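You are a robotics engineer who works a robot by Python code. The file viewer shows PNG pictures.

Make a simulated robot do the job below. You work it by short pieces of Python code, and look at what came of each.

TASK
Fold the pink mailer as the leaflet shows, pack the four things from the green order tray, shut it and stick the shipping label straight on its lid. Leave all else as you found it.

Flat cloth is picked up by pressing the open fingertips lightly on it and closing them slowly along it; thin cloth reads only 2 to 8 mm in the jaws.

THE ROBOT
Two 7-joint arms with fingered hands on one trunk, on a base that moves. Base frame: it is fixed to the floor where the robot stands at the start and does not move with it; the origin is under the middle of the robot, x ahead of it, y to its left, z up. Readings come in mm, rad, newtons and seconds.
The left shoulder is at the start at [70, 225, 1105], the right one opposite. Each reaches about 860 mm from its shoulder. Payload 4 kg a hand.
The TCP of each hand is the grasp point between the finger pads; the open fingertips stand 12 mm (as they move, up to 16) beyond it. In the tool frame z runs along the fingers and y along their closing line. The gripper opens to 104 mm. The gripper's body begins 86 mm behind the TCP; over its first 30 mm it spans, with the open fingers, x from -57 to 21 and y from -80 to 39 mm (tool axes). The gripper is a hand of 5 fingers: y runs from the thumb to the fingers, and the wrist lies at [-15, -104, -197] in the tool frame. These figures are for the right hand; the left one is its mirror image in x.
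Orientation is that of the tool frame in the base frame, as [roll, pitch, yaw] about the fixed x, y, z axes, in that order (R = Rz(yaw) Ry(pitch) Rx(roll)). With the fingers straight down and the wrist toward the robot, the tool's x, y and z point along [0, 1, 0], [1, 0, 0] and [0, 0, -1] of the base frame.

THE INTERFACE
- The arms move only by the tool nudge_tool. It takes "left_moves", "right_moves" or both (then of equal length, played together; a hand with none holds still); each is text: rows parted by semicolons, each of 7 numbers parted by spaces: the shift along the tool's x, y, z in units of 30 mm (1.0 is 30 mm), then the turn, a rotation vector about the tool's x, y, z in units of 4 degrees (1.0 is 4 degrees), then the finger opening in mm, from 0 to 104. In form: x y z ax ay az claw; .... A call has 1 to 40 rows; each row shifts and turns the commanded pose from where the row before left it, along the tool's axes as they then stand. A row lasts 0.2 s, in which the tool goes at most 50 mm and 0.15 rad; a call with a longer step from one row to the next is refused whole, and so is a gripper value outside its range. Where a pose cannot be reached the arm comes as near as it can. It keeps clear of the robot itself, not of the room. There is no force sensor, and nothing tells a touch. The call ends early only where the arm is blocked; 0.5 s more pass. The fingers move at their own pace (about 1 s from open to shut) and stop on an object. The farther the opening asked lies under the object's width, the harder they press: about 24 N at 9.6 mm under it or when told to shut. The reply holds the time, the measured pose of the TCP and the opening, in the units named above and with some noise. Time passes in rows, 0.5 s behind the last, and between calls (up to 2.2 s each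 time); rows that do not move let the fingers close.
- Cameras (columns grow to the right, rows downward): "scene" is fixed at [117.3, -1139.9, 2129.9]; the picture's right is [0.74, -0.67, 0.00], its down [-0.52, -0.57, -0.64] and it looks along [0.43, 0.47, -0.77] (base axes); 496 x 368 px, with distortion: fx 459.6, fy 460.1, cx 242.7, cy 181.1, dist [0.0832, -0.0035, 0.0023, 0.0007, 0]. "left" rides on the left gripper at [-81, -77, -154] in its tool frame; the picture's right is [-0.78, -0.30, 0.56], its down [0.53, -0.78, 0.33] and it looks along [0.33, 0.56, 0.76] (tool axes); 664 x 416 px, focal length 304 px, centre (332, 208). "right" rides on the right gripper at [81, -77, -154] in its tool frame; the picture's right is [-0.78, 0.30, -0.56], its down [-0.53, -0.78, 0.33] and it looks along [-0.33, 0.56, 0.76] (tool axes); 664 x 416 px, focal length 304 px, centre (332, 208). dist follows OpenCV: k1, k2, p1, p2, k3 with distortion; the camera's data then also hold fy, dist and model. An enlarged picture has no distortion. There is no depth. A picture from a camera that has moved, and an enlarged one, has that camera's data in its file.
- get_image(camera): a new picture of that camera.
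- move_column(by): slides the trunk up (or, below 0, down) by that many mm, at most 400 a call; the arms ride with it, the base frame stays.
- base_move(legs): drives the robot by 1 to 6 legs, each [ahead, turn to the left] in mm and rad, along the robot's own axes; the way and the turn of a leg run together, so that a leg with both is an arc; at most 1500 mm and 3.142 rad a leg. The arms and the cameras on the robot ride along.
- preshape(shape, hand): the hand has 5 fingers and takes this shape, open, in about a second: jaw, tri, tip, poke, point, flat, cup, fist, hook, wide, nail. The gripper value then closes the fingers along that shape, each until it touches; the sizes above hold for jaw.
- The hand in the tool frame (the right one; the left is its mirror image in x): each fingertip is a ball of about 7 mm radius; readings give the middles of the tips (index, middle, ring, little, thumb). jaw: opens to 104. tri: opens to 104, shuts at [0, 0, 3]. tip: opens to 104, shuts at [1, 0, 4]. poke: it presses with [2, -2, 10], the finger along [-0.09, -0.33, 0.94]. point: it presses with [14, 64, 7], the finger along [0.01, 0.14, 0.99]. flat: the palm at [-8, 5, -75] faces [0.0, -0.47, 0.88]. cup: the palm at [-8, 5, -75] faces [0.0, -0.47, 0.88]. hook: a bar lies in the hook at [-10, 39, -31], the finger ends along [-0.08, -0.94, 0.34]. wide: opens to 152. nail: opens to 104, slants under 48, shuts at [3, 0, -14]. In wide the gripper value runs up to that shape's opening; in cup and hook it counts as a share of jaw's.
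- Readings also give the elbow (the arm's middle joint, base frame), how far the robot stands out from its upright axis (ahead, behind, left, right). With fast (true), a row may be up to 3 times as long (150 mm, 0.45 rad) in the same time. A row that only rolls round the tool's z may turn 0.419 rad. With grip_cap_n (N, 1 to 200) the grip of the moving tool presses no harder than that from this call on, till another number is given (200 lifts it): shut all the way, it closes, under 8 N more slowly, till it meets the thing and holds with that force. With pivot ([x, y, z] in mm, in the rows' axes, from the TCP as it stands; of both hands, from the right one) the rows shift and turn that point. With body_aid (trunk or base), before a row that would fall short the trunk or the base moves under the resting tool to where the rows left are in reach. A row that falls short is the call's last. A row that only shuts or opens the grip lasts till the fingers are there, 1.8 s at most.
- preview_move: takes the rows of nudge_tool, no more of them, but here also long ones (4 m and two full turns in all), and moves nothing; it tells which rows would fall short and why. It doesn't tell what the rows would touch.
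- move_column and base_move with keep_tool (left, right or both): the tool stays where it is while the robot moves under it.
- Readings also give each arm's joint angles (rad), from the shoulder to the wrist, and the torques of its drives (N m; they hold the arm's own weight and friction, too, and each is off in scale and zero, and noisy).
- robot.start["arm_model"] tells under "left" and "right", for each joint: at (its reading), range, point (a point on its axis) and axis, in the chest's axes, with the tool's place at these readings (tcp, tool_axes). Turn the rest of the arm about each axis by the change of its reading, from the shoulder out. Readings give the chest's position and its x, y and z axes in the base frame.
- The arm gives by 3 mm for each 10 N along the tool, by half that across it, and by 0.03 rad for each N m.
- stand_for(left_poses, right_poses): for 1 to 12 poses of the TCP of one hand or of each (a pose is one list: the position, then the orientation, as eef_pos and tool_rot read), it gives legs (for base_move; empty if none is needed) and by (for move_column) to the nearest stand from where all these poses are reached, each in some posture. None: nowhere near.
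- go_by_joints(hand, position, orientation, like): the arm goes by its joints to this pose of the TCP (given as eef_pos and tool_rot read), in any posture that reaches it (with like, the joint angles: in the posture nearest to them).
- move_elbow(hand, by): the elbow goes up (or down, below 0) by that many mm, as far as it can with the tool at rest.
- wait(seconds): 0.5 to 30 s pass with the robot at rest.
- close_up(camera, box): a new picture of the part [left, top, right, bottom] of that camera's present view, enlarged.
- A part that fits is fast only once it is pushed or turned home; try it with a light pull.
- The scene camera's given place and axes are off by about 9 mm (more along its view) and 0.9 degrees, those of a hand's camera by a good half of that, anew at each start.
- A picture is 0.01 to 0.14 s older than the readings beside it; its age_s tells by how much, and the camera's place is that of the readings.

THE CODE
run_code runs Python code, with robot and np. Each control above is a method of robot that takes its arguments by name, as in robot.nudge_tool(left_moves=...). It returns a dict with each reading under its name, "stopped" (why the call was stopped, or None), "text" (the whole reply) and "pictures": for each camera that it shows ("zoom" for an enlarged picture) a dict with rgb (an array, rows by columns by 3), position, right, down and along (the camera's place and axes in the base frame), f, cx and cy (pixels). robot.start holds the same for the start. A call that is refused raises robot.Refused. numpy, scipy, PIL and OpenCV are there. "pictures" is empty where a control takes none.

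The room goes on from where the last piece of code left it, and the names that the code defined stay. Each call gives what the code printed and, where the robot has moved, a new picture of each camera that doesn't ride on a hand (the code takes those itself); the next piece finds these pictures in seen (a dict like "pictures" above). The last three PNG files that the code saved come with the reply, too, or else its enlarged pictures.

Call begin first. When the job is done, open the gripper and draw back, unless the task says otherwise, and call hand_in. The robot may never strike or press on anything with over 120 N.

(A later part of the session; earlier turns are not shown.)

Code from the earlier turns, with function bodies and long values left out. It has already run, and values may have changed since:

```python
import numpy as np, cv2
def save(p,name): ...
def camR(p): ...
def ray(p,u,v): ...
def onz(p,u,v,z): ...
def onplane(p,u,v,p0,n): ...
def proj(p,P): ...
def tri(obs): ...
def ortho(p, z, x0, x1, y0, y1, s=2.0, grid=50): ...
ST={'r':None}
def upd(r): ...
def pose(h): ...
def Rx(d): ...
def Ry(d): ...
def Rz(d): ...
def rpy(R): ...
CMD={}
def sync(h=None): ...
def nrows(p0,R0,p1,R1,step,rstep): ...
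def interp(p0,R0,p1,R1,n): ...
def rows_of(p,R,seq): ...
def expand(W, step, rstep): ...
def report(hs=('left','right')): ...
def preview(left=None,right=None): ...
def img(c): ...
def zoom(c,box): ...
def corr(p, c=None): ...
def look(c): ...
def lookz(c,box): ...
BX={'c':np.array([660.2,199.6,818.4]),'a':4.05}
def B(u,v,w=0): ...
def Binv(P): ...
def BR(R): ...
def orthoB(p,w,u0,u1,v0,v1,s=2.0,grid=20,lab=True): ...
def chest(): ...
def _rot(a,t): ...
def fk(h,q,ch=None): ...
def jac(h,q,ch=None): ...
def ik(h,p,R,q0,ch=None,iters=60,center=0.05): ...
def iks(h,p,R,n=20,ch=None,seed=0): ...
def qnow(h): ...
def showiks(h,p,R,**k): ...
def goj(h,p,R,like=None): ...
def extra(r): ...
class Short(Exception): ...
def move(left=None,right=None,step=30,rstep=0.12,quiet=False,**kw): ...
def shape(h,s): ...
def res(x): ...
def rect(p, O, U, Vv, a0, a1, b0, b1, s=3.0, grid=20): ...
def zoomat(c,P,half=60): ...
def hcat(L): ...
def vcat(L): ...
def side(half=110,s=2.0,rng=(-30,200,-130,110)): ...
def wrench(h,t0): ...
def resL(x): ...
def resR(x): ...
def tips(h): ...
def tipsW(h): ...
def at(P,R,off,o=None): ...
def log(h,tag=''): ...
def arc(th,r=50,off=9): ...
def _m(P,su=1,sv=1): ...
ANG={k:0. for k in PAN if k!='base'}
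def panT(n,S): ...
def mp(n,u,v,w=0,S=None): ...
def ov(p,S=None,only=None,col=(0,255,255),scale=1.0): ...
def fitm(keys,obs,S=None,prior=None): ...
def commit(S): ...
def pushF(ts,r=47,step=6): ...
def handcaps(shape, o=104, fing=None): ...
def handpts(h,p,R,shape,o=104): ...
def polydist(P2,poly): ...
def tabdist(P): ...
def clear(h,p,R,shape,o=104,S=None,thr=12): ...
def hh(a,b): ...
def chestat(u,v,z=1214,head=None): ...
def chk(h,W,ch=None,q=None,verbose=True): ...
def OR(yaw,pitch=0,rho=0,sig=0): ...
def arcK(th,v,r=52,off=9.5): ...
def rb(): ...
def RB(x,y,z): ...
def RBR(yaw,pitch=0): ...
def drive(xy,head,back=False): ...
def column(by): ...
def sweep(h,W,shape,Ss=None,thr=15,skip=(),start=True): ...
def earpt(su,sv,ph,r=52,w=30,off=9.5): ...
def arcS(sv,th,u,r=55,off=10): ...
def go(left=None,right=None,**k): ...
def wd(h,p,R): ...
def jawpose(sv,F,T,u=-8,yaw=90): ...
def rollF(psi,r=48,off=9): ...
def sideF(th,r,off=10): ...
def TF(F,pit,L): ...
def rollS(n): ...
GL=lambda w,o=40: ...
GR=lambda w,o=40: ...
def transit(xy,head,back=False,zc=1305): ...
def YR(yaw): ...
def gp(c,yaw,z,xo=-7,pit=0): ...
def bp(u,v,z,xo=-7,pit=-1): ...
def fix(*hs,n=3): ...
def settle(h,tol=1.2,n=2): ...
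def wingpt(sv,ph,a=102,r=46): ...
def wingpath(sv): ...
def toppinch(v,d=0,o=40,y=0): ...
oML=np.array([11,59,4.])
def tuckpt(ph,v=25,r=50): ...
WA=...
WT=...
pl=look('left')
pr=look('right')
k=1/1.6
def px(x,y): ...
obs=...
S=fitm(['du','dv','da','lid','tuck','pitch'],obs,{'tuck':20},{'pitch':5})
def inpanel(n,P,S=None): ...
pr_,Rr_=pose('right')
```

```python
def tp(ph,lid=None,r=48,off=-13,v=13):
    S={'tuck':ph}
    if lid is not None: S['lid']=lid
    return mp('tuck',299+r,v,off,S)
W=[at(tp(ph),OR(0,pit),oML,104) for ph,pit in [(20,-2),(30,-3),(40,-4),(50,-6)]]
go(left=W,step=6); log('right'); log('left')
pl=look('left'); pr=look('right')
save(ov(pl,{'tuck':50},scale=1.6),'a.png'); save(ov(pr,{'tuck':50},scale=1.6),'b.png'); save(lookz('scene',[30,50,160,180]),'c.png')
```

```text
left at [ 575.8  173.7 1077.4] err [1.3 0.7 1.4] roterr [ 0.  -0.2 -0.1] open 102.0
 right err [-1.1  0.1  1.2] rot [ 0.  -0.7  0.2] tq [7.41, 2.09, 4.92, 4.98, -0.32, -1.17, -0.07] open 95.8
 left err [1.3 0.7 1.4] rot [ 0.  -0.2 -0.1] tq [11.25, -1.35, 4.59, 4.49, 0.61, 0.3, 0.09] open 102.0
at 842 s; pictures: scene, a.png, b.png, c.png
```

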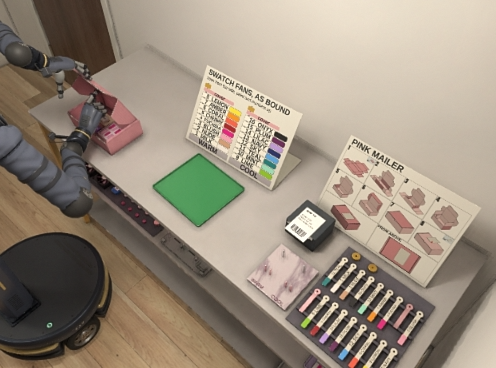

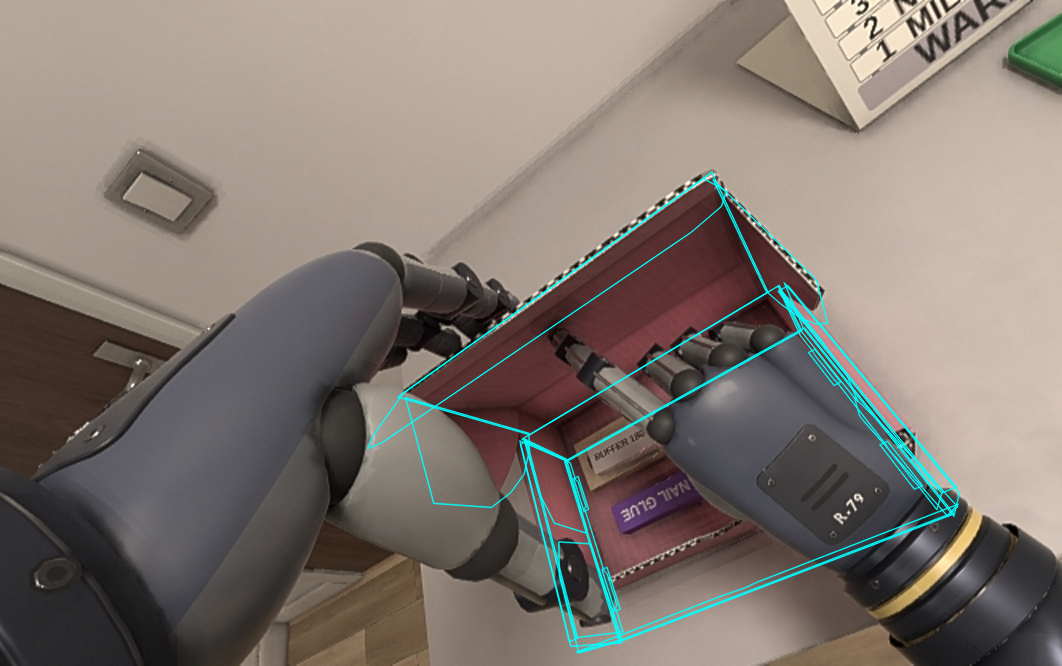

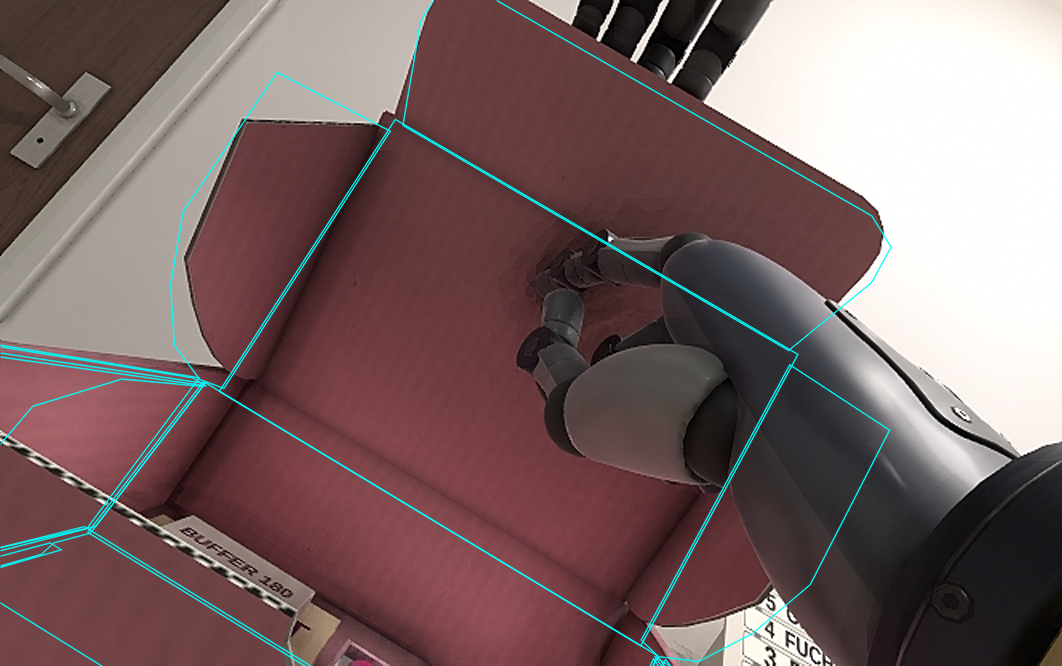

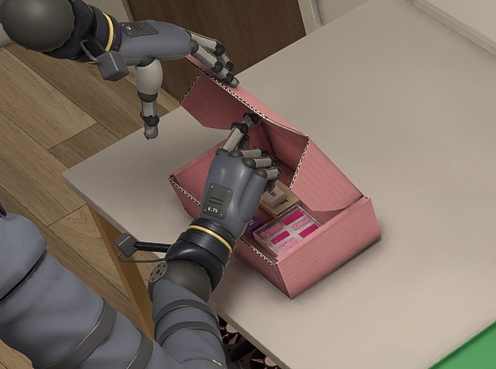

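```python
obs=[(pr,'lid',(150,109.5,0),px(256,381)),(pr,'lid',(299,109.5,0),px(385,113)),(pr,'base',(76,112.5,0),px(175,503)),(pr,'lid',(150,-109.5,0),px(627,604)),
 (pr,'tuck',(360,-99,0),px(882,225)),(pl,'K',(150,112,0),px(519,410)),(pr,'F',(-149.5,11,0),px(297,610)),(pr,'wL',(272,173.5,0),px(245,121)),(pr,'wL',(215,173.5,0),px(187,260)),(pl,'wR',(272,-173.5,0),px(820,290))]
S=fitm(['du','dv','da','lid','tuck','pitch'],obs,{'tuck':20,'du':50,'lid':30},{'pitch':20})
save(ov(pl,S,scale=1.6),'a.png'); save(ov(pr,S,scale=1.6),'b.png')
print('left tips in tuck',[inpanel('tuck',t,S) for t in tipsW('left')])
print('right tip in lid',inpanel('lid',tipsW('right')[0],S))
```

```text
{'du': 38.9, 'dv': -0.1, 'da': 0.5, 'lid': 20.5, 'tuck': 9.9, 'pitch': -4.5} res mm [ 1.6  2.3  0.   1.4 -5.5  3.3 -1.6  0.1 -0.7  2.7 -4.2 -6.3 -5.5  9.8  0.6  0.5 -0.   3.3 -1.5  1. ]
left tips in tuck [array([349.6,  -3.3,  -4. ]), array([348.3,  13.9,  -5. ]), array([352.3,  30.4,  -5.2]), array([369.7,  45.5, -12. ]), array([403.6,   3.6, 100.6])]
right tip in lid [274.5   4.1  10.5]
at 842 s; pictures: a.png, b.png
```

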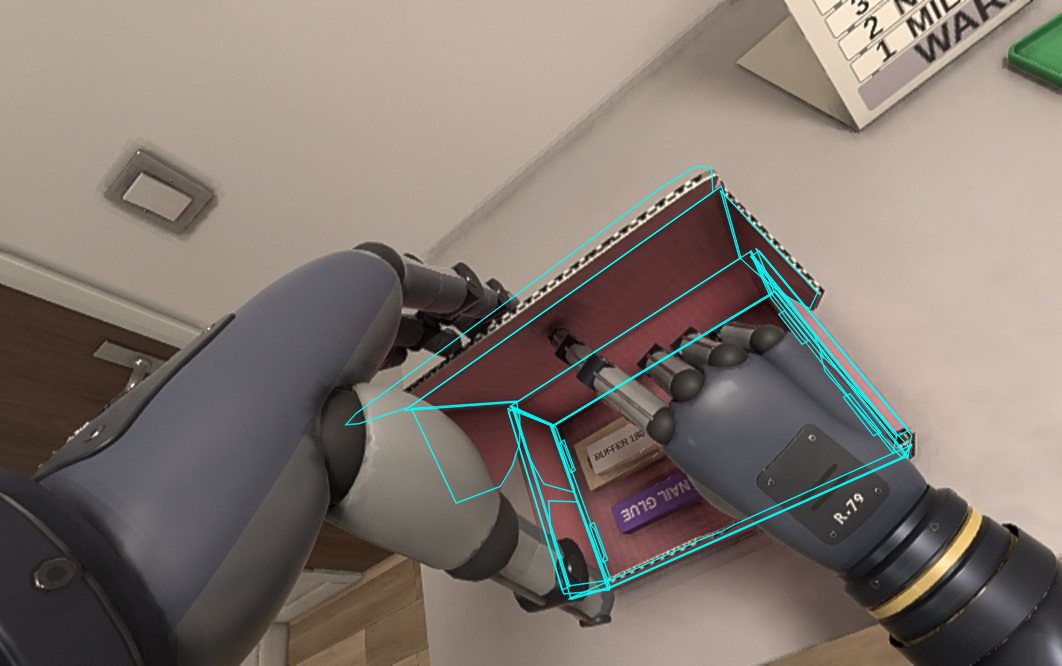

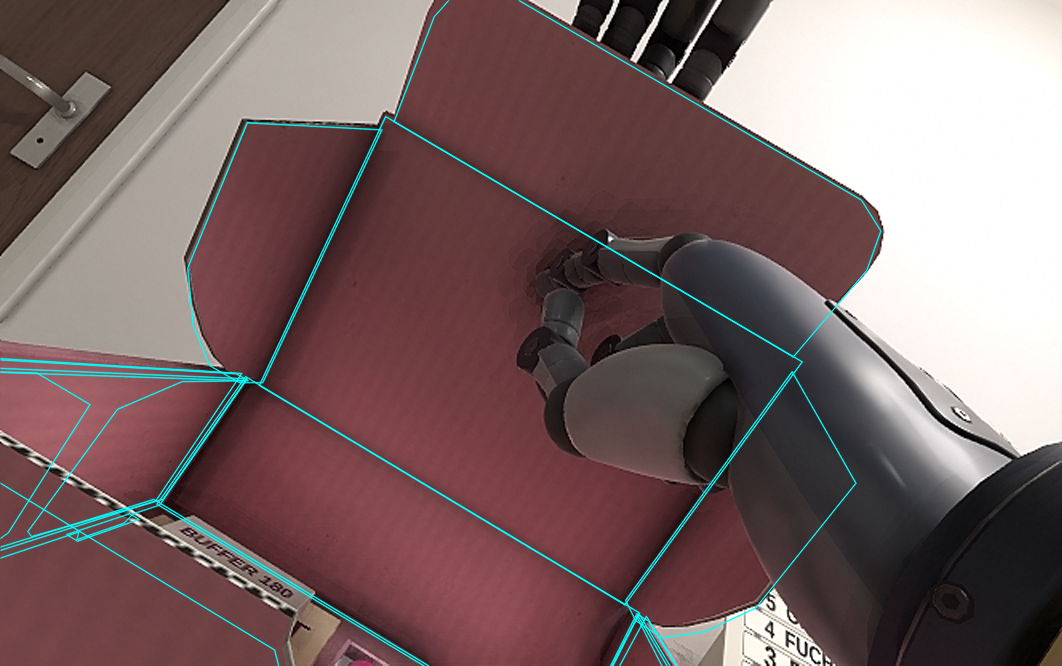

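```python
W=[at(tp(ph),OR(0,pit),oML,104) for ph,pit in [(40,-4),(30,-3),(20,-2),(5,0),(-15,0)]]
go(left=W,step=5); log('right'); log('left')
move(left=[(CMD['left'][0]+np.array([0,0,60]),None,104)],step=15)
pl=look('left'); pr=look('right')
S0={'du':40,'lid':12,'tuck':8}
save(ov(pl,S0,scale=1.6),'a.png'); save(ov(pr,S0,scale=1.6),'b.png'); save(lookz('scene',[30,50,160,180]),'c.png')
```

```text
left at [ 627.1  176.1 1090.8] err [ 0.2  0.4 -0.8] roterr [-0.  -0.2  0.3] open 101.0
 right err [ 1.7 -2.   2.2] rot [ 0.1 -0.3 -0.2] tq [6.18, 2.39, 3.29, 5.45, -0.59, -0.55, -0.05] open 95.8
 left err [ 0.2  0.4 -0.8] rot [-0.  -0.2  0.3] tq [14.03, -0.76, 6.88, 4.24, -0.58, 0.25, 0.14] open 101.0
left at [ 627.2  177.5 1151.9] err [0.3 1.8 0.3] roterr [-0.  -0.2  0.3] open 103.9
at 847 s; pictures: scene, a.png, b.png, c.png
```

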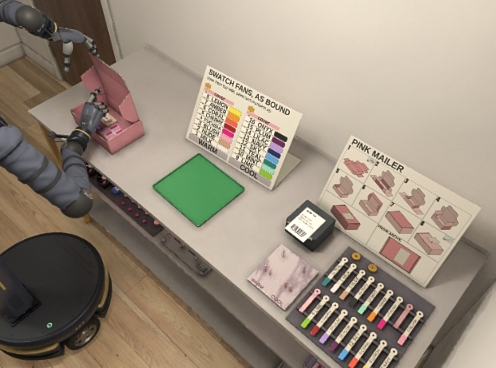

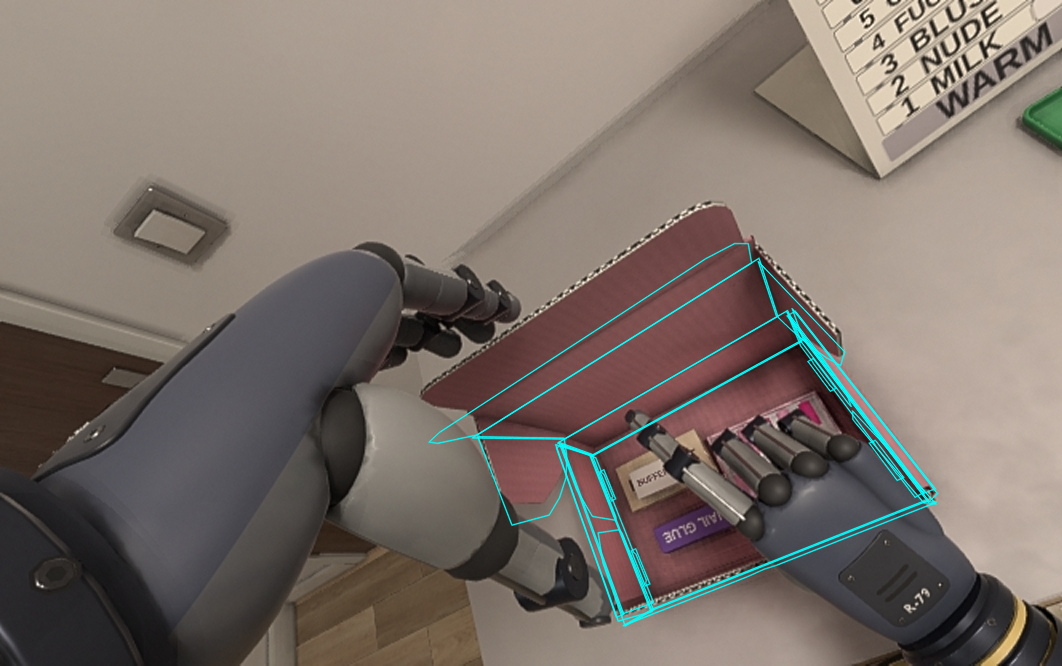

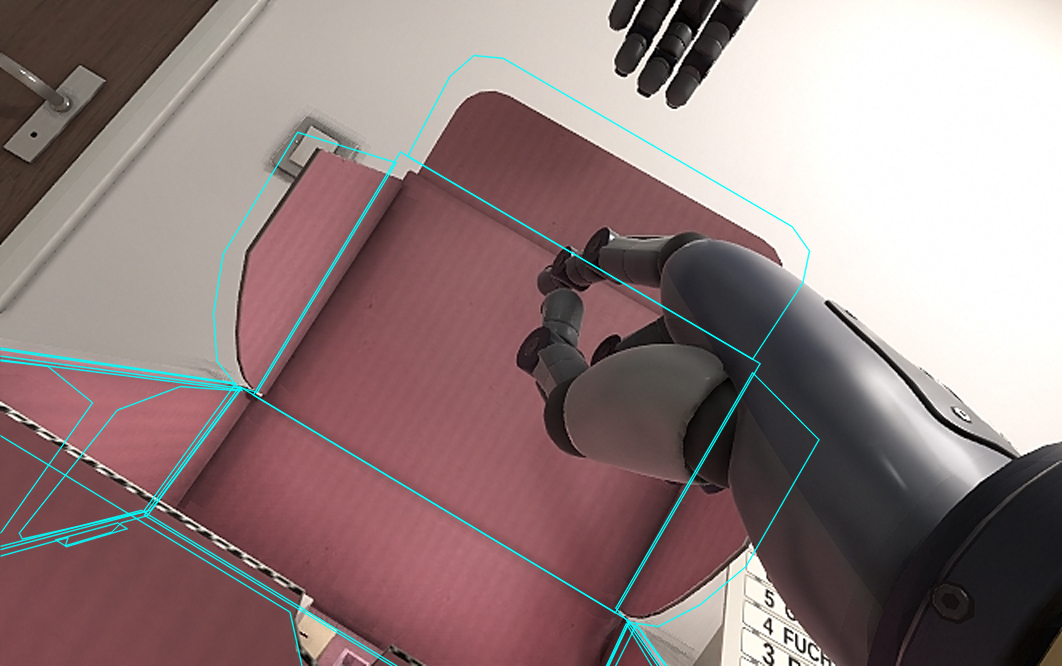

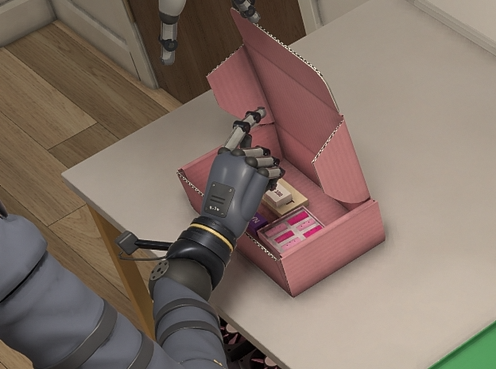

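```python
commit({'du':40.,'lid':2.,'tuck':3.})
go(right=[WA[2],WA[1],WA[0]],step=25)
go(right=[(B(-50,-215,250),OR(55,-15),None)],left=[(B(-40,215,300),OR(-55,-15),104)],step=30)
pl=look('left'); pr=look('right')
save(ov(pl,scale=1.6),'a.png'); save(ov(pr,scale=1.6),'b.png')
```

```text
right at [ 550.4  -16.3 1052.3] err [ 1.7 -0.7  2. ] roterr [ 0.2 -0.2 -0.3] open 95.8
left at [ 597.2  388.9 1121.3] err [ 2.3  1.5 -0.4] roterr [-0.1 -0.1 -0. ] open 103.9
right at [ 608.3  -42.8 1072.7] err [ 1.2 -0.2  1. ] roterr [ 0.1 -0.3 -0.2] open 95.8
at 852 s; pictures: scene, a.png, b.png
```

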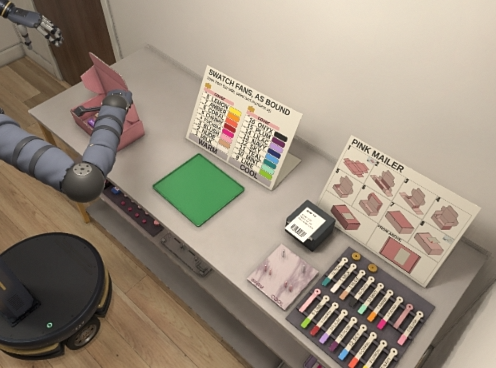

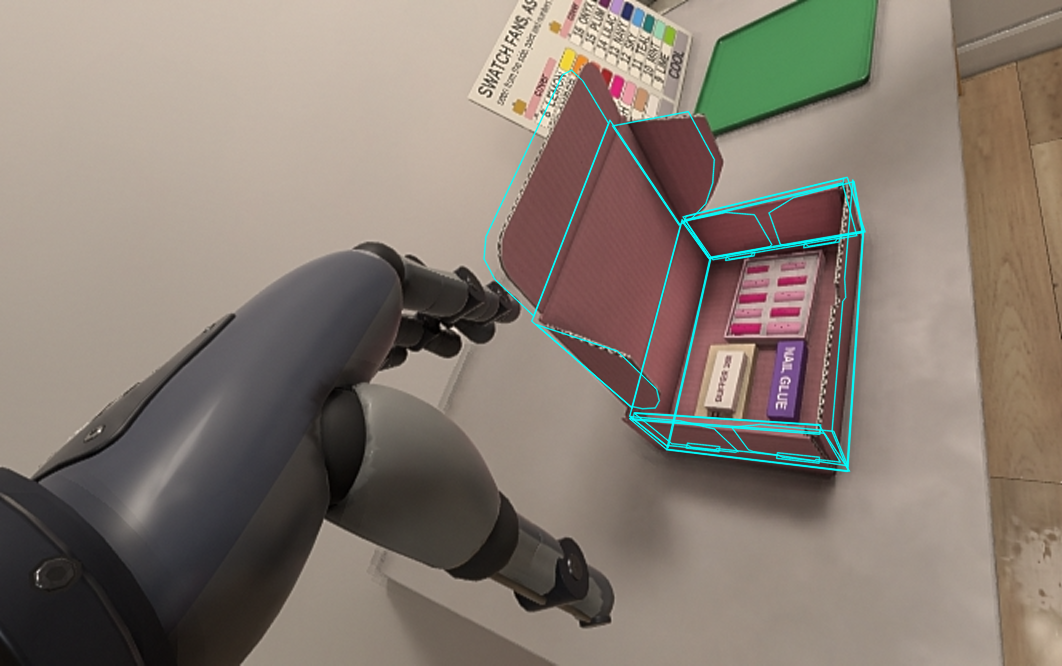

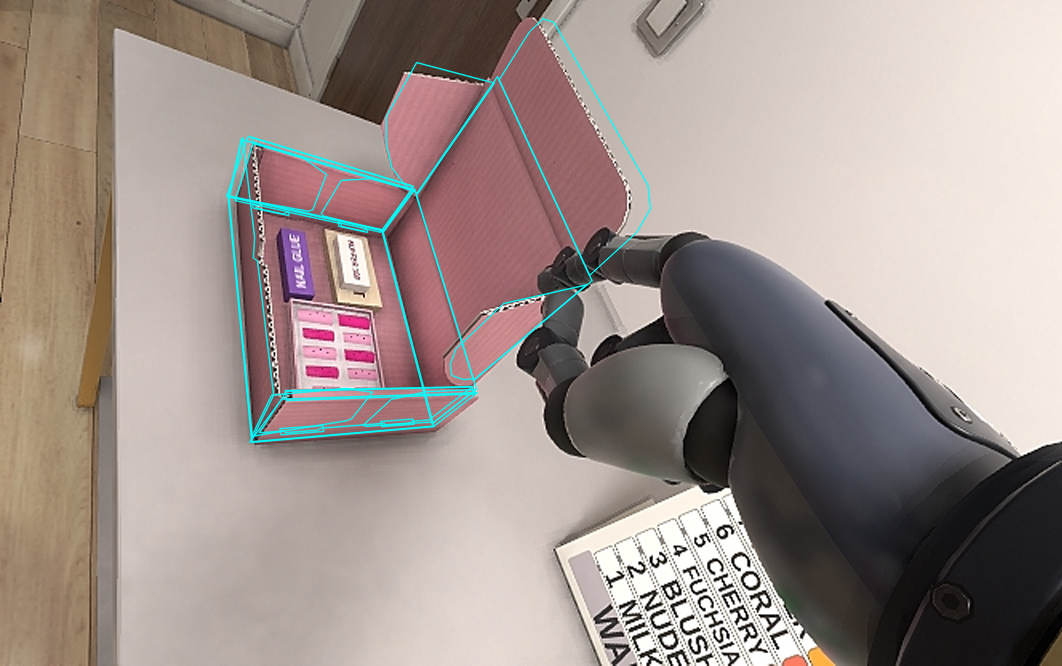

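```python
zl=lookz('left',[230,30,660,300]); zr=lookz('right',[60,5,490,285])
print(zl['rgb'].shape,zr['rgb'].shape)
def up(p,s=1.6): return cv2.resize(np.asarray(p['rgb']).astype(np.uint8),None,fx=s,fy=s,interpolation=cv2.INTER_CUBIC)
save(up(zl),'a.png'); save(up(zr),'b.png')
```

```text
(416, 664, 3) (416, 664, 3)
at 852 s; pictures: a.png, b.png
```

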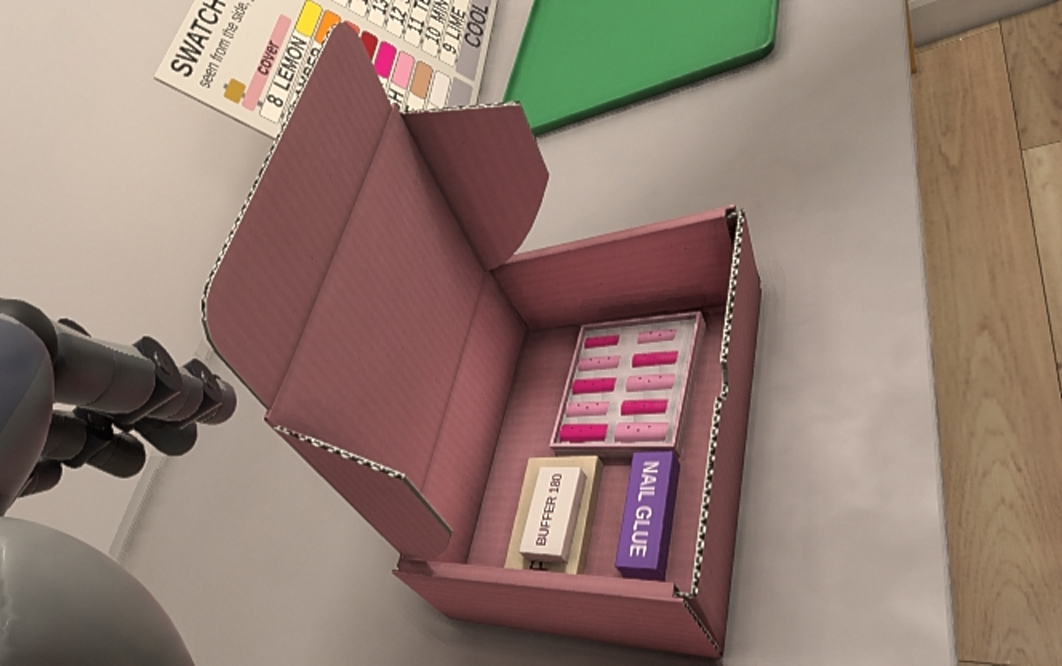

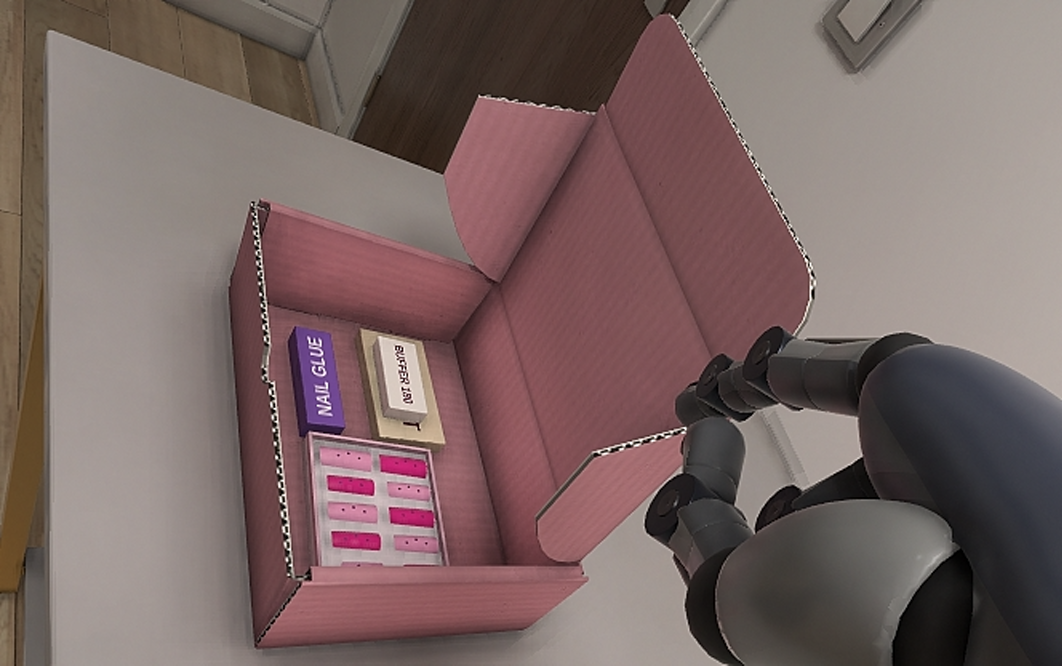

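```python
obs=[(zl,'lid',(299,109.5,0),px(271,414)),(zl,'lid',(299,-109.5,0),px(394,107)),(zl,'base',(76,-112.5,0),px(529,330)),(zl,'F',(-149.5,-118,-1.5),px(740,210)),(zl,'F',(-149.5,118,-1.5),px(692,598)),
 (zl,'base',(-78,122.5,-1.5),px(721,655)),(zl,'wL',(272,173.5,-1.5),px(403,476)),(zl,'wR',(272,-173.5,0),px(520,105)),(zl,'wR',(215,-173.5,0),px(548,175)),(zl,'tuck',(366,85,-1.5),px(203,300)),
 (zr,'lid',(299,109.5,0),px(604,107)),(zr,'base',(76,112.5,0),px(455,342)),(zr,'F',(-149.5,118,-1.5),px(254,204)),(zr,'F',(-149.5,-118,-1.5),px(292,577)),(zr,'base',(-78,-122.5,-1.5),px(257,646)),
 (zr,'wL',(272,173.5,0),px(480,97)),(zr,'wL',(215,173.5,0),px(445,176)),(zr,'wR',(272,-173.5,-1.5),px(595,453)),(zr,'tuck',(366,-85,-1.5),px(812,270))]
S=fitm(['du','dv','da','lid','tuck','wL','wR','F','K'],obs,None,{'K':3})
save(ov(zl,S,scale=1.6),'a.png'); save(ov(zr,S,scale=1.6),'b.png')
```

```text
{'du': 5.1, 'dv': -0.7, 'da': -1.4, 'lid': 13.2, 'tuck': -3.0, 'wL': 79.7, 'wR': 80.6, 'F': 87.6, 'K': 84.9} res mm [-0.4  1.3  1.2 -3.7 -3.7 -1.7 -0.2 -3.  -0.5 -3.9  1.3  0.5  0.6  0.1 -0.6 -1.5 -2.9  2.9 -0.2 -7.  -0.4 -4.9  1.1 -0.3  1.1 -5.9 -0.1 -2.9 -2.6 -0.1  0.4
 -1.6  3.2  1.1  0.   1.4  2.6 -4.5]
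at 852 s; pictures: a.png, b.png
```

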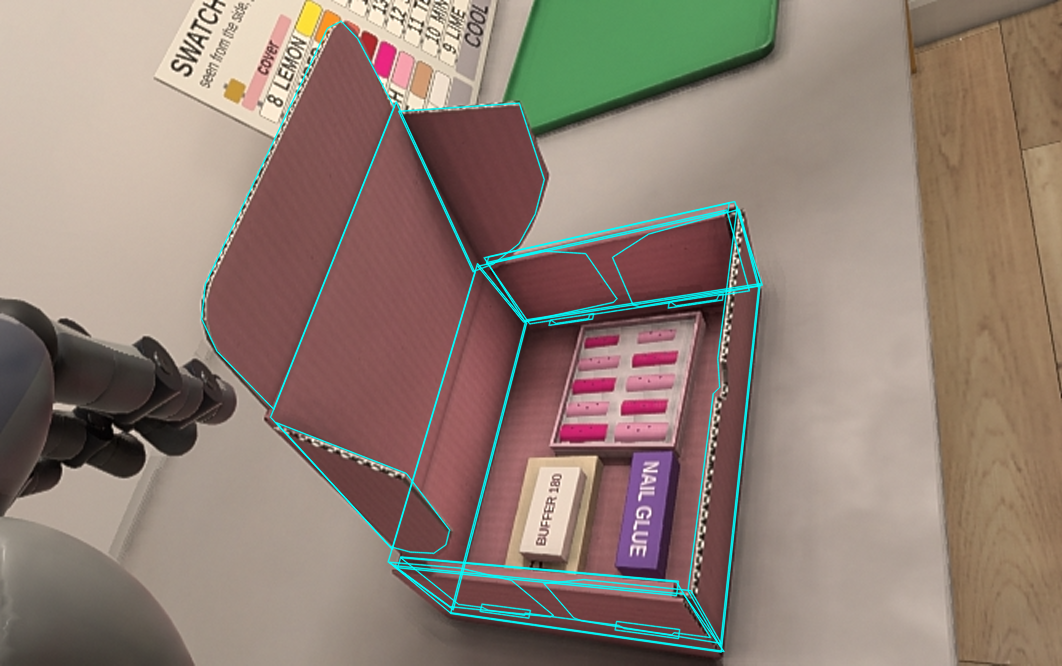

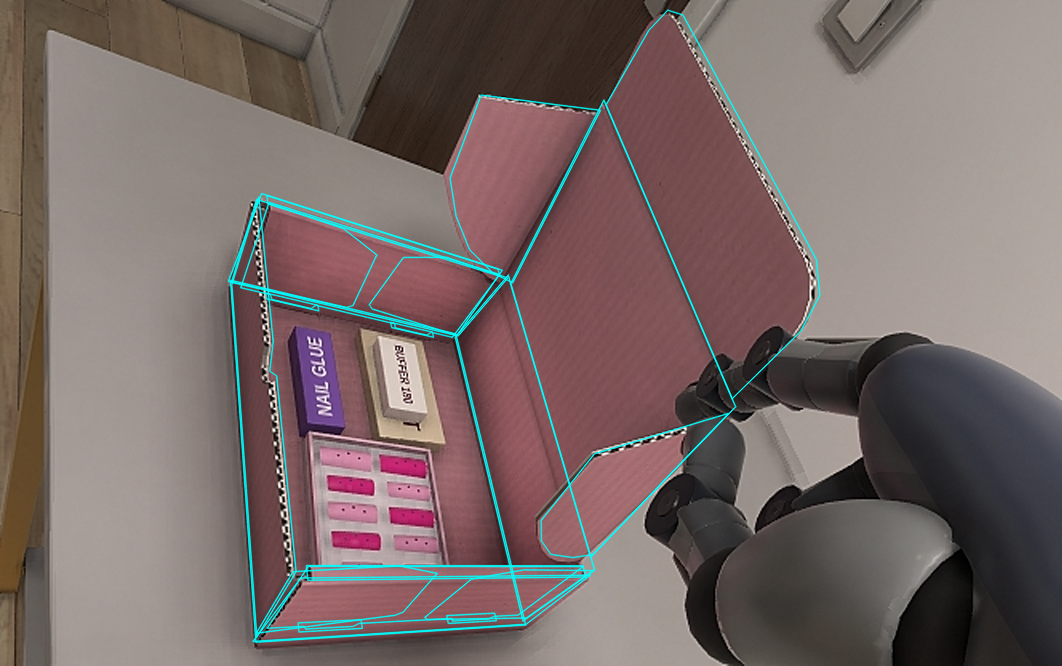

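```python
obs2=obs+[(zl,'lid',(150,-109.5,0),px(488,272)),(zr,'lid',(150,109.5,0),px(499,285))]
S=fitm(['du','dv','da','dw','lid','tuck','wL','wR','F','K'],obs2,None,{'K':3})
save(ov(zl,S,scale=1.6),'a.png'); save(ov(zr,S,scale=1.6),'b.png')
```

```text
{'du': 6.6, 'dv': -0.9, 'da': -1.5, 'dw': -4.7, 'lid': 2.8, 'tuck': 0.6, 'wL': 80.1, 'wR': 81.3, 'F': 87.1, 'K': 91.6} res mm [-0.2  3.1  0.9 -0.  -3.   1.3  0.2  1.2 -0.2 -1.9  0.6  2.   0.3 -0.8 -1.  -1.4  1.   2.1  0.4 -4.6 -0.3 -0.3  0.4  3.3  0.7 -1.1 -0.9 -0.4 -2.4  2.   1.1
 -1.4 -0.2  0.1  0.2  0.7  1.6 -1.1 -1.2  1.5 -0.2  0.2]
at 852 s; pictures: a.png, b.png
```

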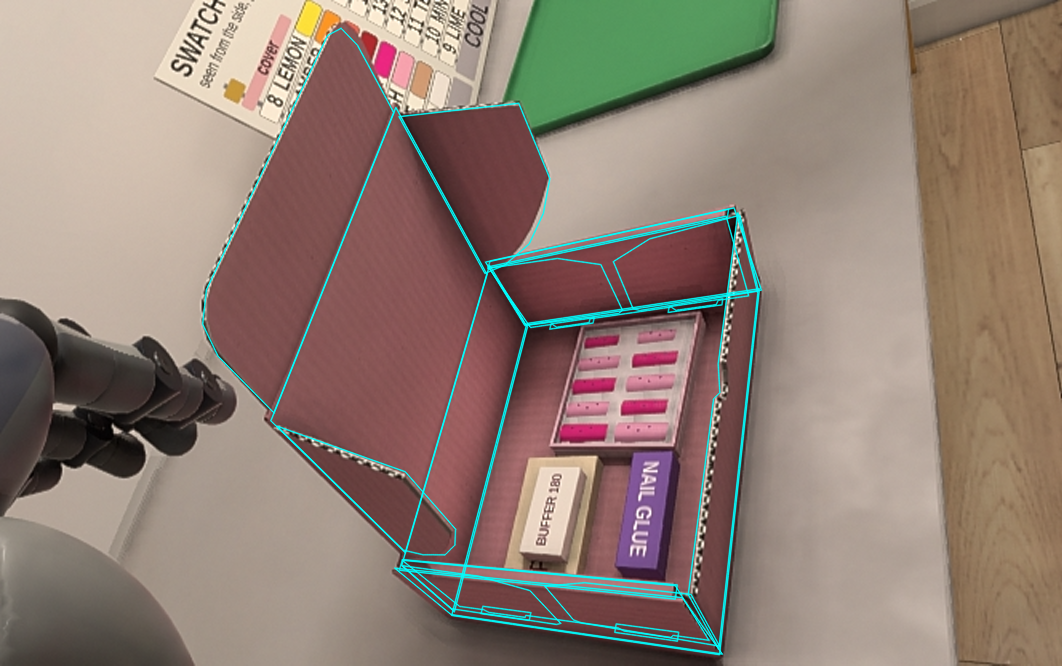

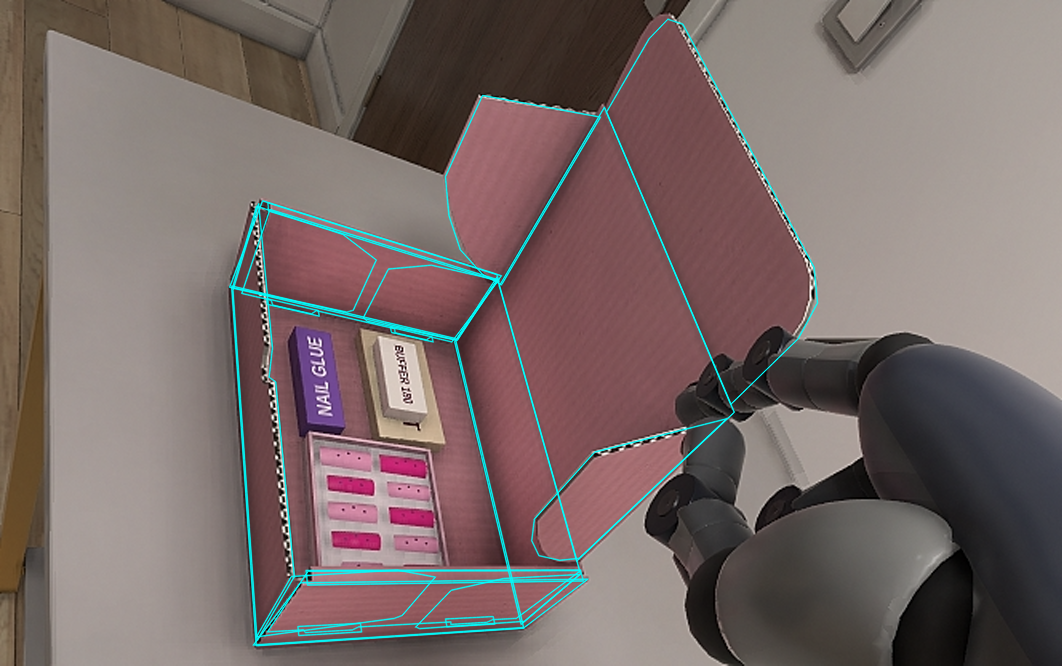

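```python
commit(S); print(BX,ANG)
shape('left','tri'); print(tips('left'))
move(left=[(None,None,3)],quiet=True); upd(robot.wait(seconds=0.5)); print(tips('left'),ST['r']['left_opening'])
move(left=[(None,None,50)],quiet=True); print(tips('left'))
print(ST['r']['chest position'],ST['r']['left_joint angles'] if 'left_joint angles' in ST['r'] else list(ST['r']))
```

```text
{'c': array([652.6, 174.2, 821.7]), 'a': 1.4500000000000002} {'F': 87.1, 'K': 91.6, 'lid': 2.8, 'tuck': 0.6, 'eFL': 91.0, 'eKL': 90.0, 'wL': 80.1, 'oL': 90.0, 'sL': 90.0, 'iL': 90.0, 'eFR': 94.0, 'eKR': 90.0, 'wR': 81.3, 'oR': 89.0, 'sR': 90.0, 'iR': 90.0}
left tri 102.8 [[-9.0, 56.1, 4.0], [8.7, 58.3, 4.1], [25.9, -6.6, -53.5], [35.3, -8.6, -55.5], [-0.7, -59.6, 2.7]]
[[ -9.   56.1   4. ]
 [  8.7  58.3   4.1]
 [ 25.9  -6.6 -53.5]
 [ 35.3  -8.6 -55.5]
 [ -0.7 -59.6   2.7]]
[[ -7.7  49.5   3.9]
 [  8.8   9.1   4.2]
 [ 25.5  -7.3 -55.4]
 [ 36.9  -7.4 -62.1]
 [  1.2  -8.    2.9]] 26.7
[[ -8.3  32.6   3.8]
 [  7.4  31.5   3.9]
 [ 25.5  -7.3 -55.4]
 [ 36.9  -7.4 -62.1]
 [  0.2 -33.    3. ]]
[136.4, 137.9, 1305.8] [1.101, 1.29, -1.103, 2.063, 1.763, -0.773, -0.379]
at 860 s; pictures: scene
```

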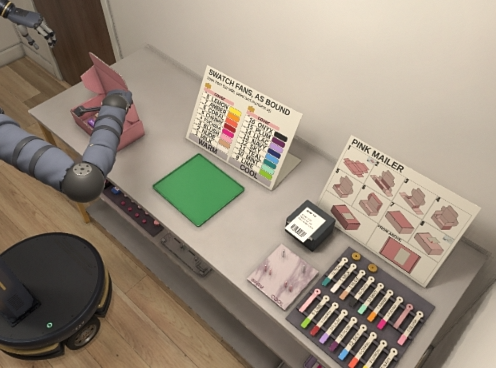

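```python
move(left=[(None,None,36)],quiet=True); print(tips('left').tolist())
move(left=[(None,None,o) for o in (28,20,12,6,0)],quiet=True); upd(robot.wait(seconds=0.5)); print(tips('left').tolist(),ST['r']['left_opening'])
move(left=[(None,None,44)],quiet=True); print(tips('left').tolist())
def tuckpinch(ph,lid,r=50,v=0,lead=0,o=None):
    S={'tuck':ph,'lid':lid}; P=mp('tuck',299+r,v,-1.5,S)
    tilt=ANG['K']-90+lid+ph+lead
    R=OR(0,-tilt); return (P-R[:,2]*3.5,R,o)
path=[(0.6,2.8),(8,0),(16,-2),(25,-4),(40,-7),(55,-9),(70,-11),(85,-12),(100,-13),(110,-13)]
q=qnow('left')
for ph,ld in path:
    w=tuckpinch(ph,ld); print(ph,ld,Binv(w[0]),clear('left',w[0],w[1],'jaw',3,{'tuck':ph,'lid':ld}),round(wd('left',w[0],w[1])))
w0=tuckpinch(*path[0]); pre=(w0[0]-w0[1][:,2]*45,w0[1],44)
print(chk('left',[pre]+[tuckpinch(*a) for a in path]))
print(preview(left=[pre]+[tuckpinch(*a) for a in path]))
```

```text
[[-7.7, 24.8, 3.6], [7.7, 25.2, 4.1], [25.1, -6.9, -55.8], [36.9, -7.4, -62.1], [-0.1, -24.0, 2.6]]
[[-10.5, 2.6, 3.4], [8.5, 2.7, 2.4], [25.0, -7.6, -61.4], [36.4, -6.0, -68.3], [-1.8, 1.6, 1.7]] 0.1
[[-7.3, 29.1, 3.5], [9.6, 29.3, 4.1], [24.7, -6.3, -55.9], [37.5, -8.7, -62.3], [0.4, -29.4, 3.3]]
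0.6 2.8 [ 59.6   0.  274.1] tuck/th2:-0 tuck/f2_2:1 tuck/f1_2:1 445
8 0 [ 62.6  -0.  274. ] tuck/th2:-1 tuck/f0_2:1 tuck/f2_2:1 436
16 -2 [ 62.3  -0.  272.9] tuck/th2:-0 tuck/f1_2:1 tuck/f0_2:1 421
25 -4 [ 61.3  -0.  270.8] tuck/th2:-1 tuck/f0_2:1 tuck/f2_2:1 407
40 -7 [ 59.2  -0.  265. ] tuck/th2:-0 tuck/f2_2:1 tuck/f1_2:1 394
55 -9 [ 55.2   0.  256.6] tuck/th2:-1 tuck/f1_2:1 tuck/f2_2:1 397
70 -11 [ 53.1   0.  246.1] tuck/th2:-0 tuck/f1_2:1 tuck/f0_2:1 420
85 -12 [ 50.5  -0.  233.7] tuck/th2:-1 tuck/f1_2:1 tuck/f2_2:1 462
100 -13 [ 50.9   0.  220.3] tuck/th2:-0 tuck/f2_2:1 tuck/f1_2:1 517
110 -13 [ 51.4   0.  211. ] tuck/th2:-0 F/wrist:1 tuck/f0_2:1 tuck/f2_2:1 F/cam:11 560
   [1.69, 0.32, -1.64, 1.75, 0.95, -1.39, 1.44] e 0.0 m 0.62 elbowB [-152.  313.  519.]
   [1.59, 0.32, -1.67, 1.73, 0.85, -1.36, 1.46] e 0.0 m 0.65 elbowB [-149.  312.  489.]
   [1.56, 0.33, -1.66, 1.78, 0.73, -1.37, 1.51] e 0.0 m 0.63 elbowB [-150.  315.  479.]
   [1.51, 0.34, -1.66, 1.84, 0.57, -1.41, 1.56] e 0.0 m 0.60 elbowB [-152.  318.  464.]
   [1.42, 0.35, -1.64, 1.89, 0.36, -1.47, 1.58] e 0.0 m 0.54 elbowB [-156.  321.  436.]
   [1.12, 0.36, -1.48, 1.95, -0.09, -1.52, 1.46] e 0.0 m 0.49 elbowB [-184.  322.  349.]
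   [0.71, 0.31, -1.23, 1.94, -0.61, -1.34, 1.28] e 0.0 m 0.58 elbowB [-255.  303.  245.]
   [0.51, 0.28, -1.15, 1.84, -1.04, -1.14, 1.41] e 0.0 m 0.67 elbowB [-305.  291.  206.]
   [0.43, 0.26, -1.16, 1.66, -1.49, -1.09, 1.74] e 0.0 m 0.66 elbowB [-326.  282.  193.]
   [0.48, 0.22, -1.26, 1.39, -1.79, -1.27, 2.06] e 0.0 m 0.62 elbowB [-310.  269.  198.]
   [0.53, 0.14, -1.32, 1.14, -1.93, -1.46, 2.24] e 0.0 m 0.55 elbowB [-295.  246.  202.]
0.49084387943235974
every row is in reach
left fingertips at the last pose, as now bent (base frame): [[704.0, 168.0, 1062.0], [704.0, 185.0, 1062.0], [650.0, 200.0, 1017.0], [643.0, 212.0, 1015.0], [712.0, 176.0, 1004.0]]
at 866 s; pictures: scene
```

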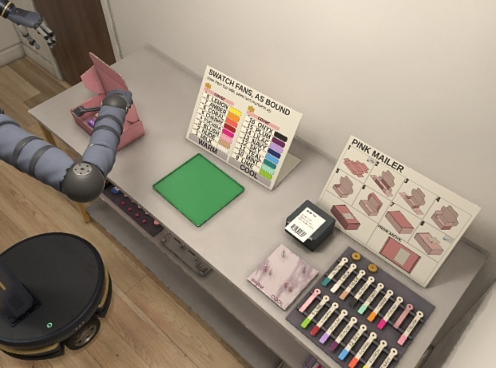

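```python
w0=tuckpinch(*path[0]); pre=(w0[0]-w0[1][:,2]*50,w0[1],44)
go(left=[(B(20,120,345),OR(-25,-8),44),pre],step=30); settle('left')
move(left=[(w0[0],w0[1],44)],step=12); settle('left')
print([inpanel('tuck',t) for t in tipsW('left')])
pl=look('left'); zr=lookz('right',[60,5,490,285])
save(ov(pl,scale=1.6),'a.png'); save(ov(zr,{'dw':-4},scale=1.6),'b.png')
```

```text
left at [ 708.4  177.1 1146.8] err [0.6 1.5 1.1] roterr [-0.1  0.1  0.1] open 41.2
settled left [0.1 0.2 0.3]
left at [ 712.6  175.6 1094.9] err [ 0.4 -0.1 -0.9] roterr [-0.1  0.   0.1] open 41.2
settled left [ 0.3 -0.6 -0.8]
[array([348.1,  -7.9, -30.8]), array([347.5,   9. , -31. ]), array([407.4,  24.4,   4.5]), array([413.7,  37.2,   6.9]), array([348.3,  -0.2,  27.7])]
at 874 s; pictures: scene, a.png, b.png
```

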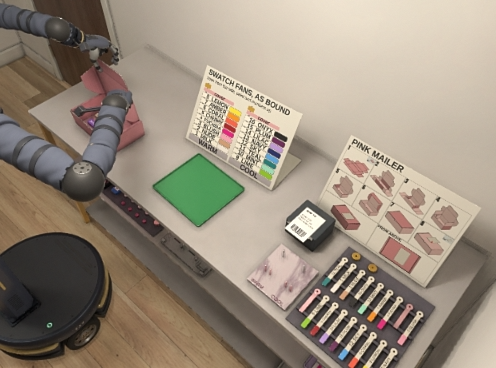

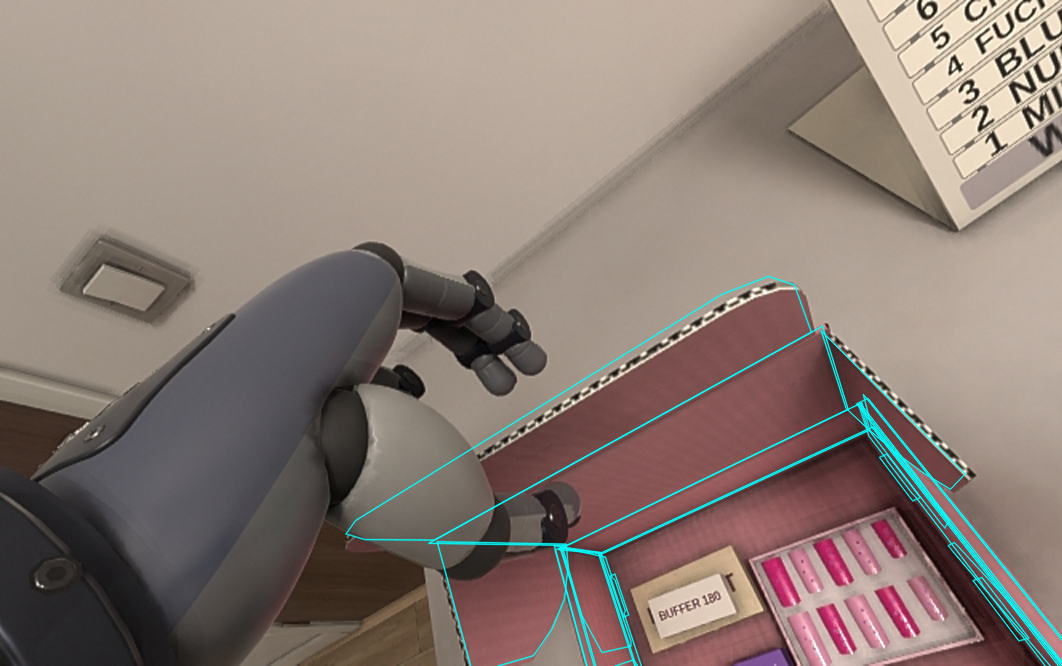

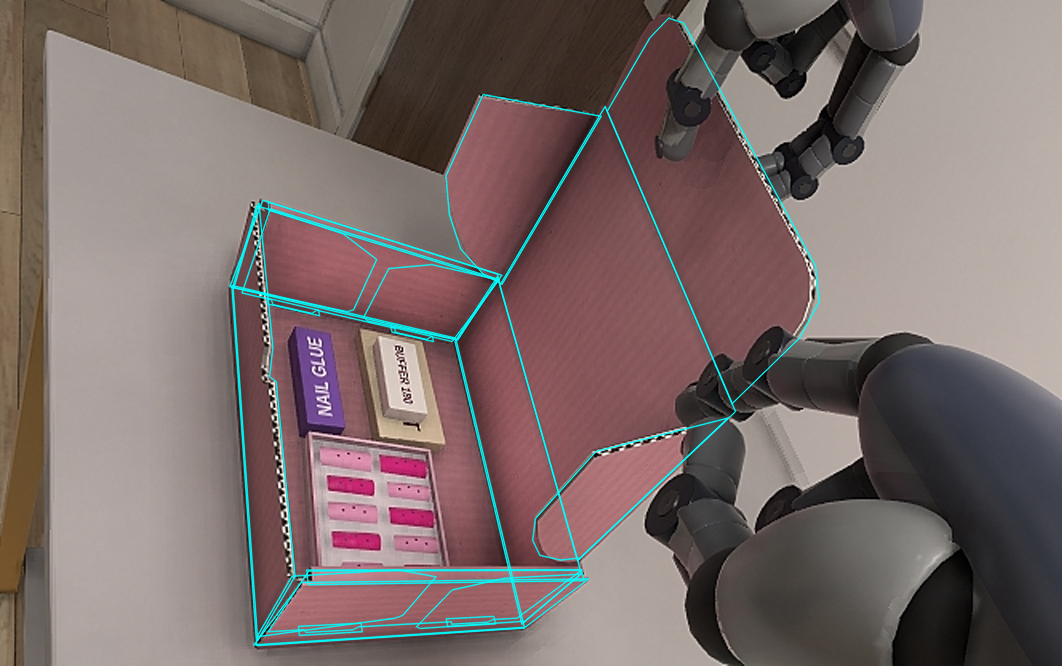

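```python
move(left=[(None,None,o) for o in (36,28,20,14,8,4,0)],quiet=True); upd(robot.wait(seconds=0.5)); log('left'); print(tips('left').tolist())
move(left=[tuckpinch(*a) for a in path[1:4]],step=5,rstep=0.05); log('left'); print(tips('left').tolist())
zr=lookz('right',[60,5,490,285])
save(ov(zr,{'dw':-4,'tuck':25,'lid':-4},scale=1.6),'b.png'); save(lookz('scene',[30,40,170,180]),'c.png')
```

```text
left err [ 0.3 -0.2 -0.5] rot [-0.3 -0.1 -0.1] tq [15.89, -1.61, 7.35, 3.6, -0.56, 0.52, 0.1] open 7.0
[[-9.0, 8.4, 3.5], [8.0, 8.3, 2.2], [25.0, -5.2, -65.5], [37.0, -4.6, -69.9], [-2.0, -4.6, -0.2]]
left at [ 712.8  175.4 1094.8] err [-1.1 -0.3  2.3] roterr [-0.1 -0.2  0.1] open 7.1
 left err [-1.1 -0.3  2.3] rot [-0.1 -0.2  0.1] tq [12.71, -0.34, 5.2, 2.99, -0.43, 0.04, 0.0] open 7.1
[[-9.1, 8.7, 3.2], [10.0, 8.1, 2.6], [25.7, -3.3, -64.6], [37.2, -5.2, -71.3], [-0.7, -3.6, -0.4]]
at 880 s; pictures: scene, b.png, c.png
```

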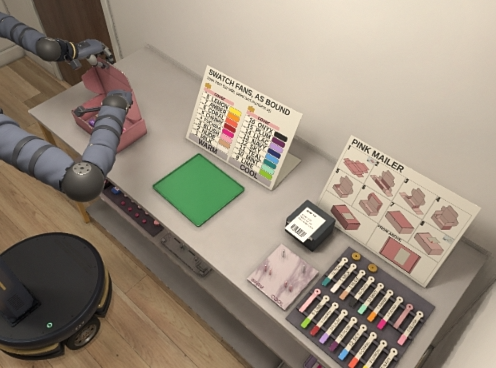

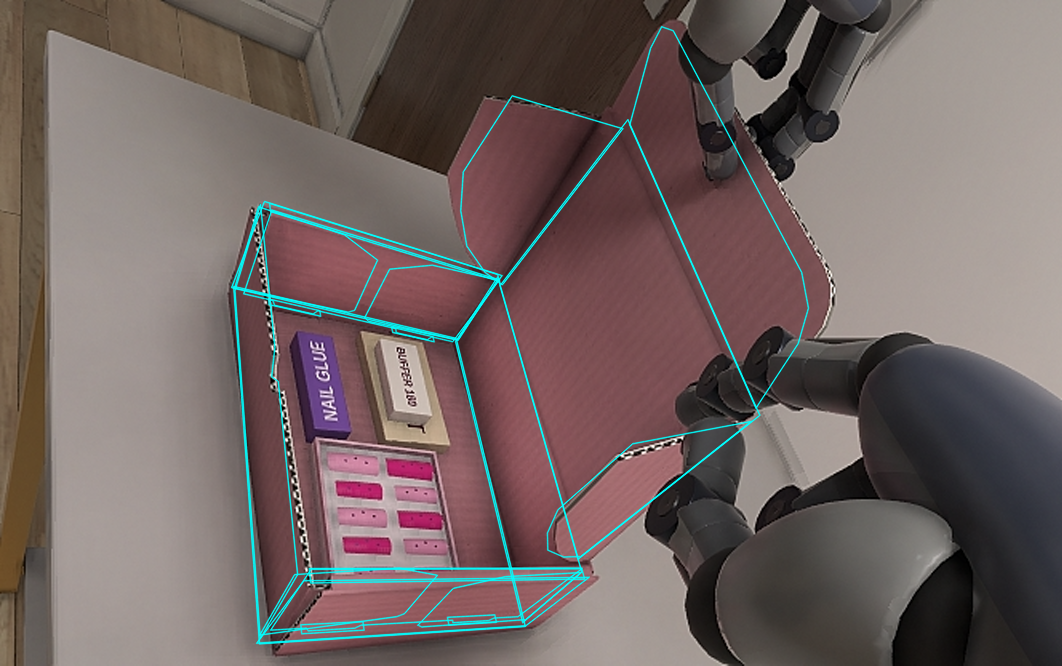

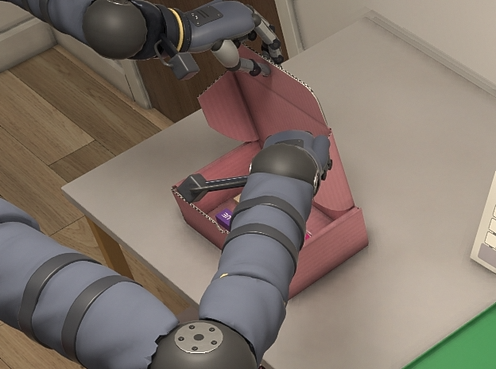

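```python
W=[tuckpinch(25,-4,lead=8),tuckpinch(30,-5,lead=15),tuckpinch(38,-7,lead=15),tuckpinch(45,-8,lead=15)]
go(left=W,step=5,rstep=0.05); log('left'); print(tips('left').tolist())
zr=lookz('right',[60,5,490,285])
save(ov(zr,{'dw':-4,'tuck':45,'lid':-8},scale=1.6),'b.png'); save(lookz('scene',[30,40,170,180]),'c.png')
```

```text
left at [ 708.   174.4 1088.3] err [-2.7 -1.2  4.7] roterr [-0.4 -0.2 -0.4] open 6.8
 left err [-2.7 -1.2  4.7] rot [-0.4 -0.2 -0.4] tq [9.65, 0.14, 4.13, 2.46, 0.55, 0.06, 0.0] open 6.8
[[-7.5, 9.4, 3.5], [7.1, 8.3, 3.2], [25.7, -3.3, -64.6], [37.2, -5.2, -71.3], [-3.1, -1.2, -0.4]]
at 883 s; pictures: scene, b.png, c.png
```

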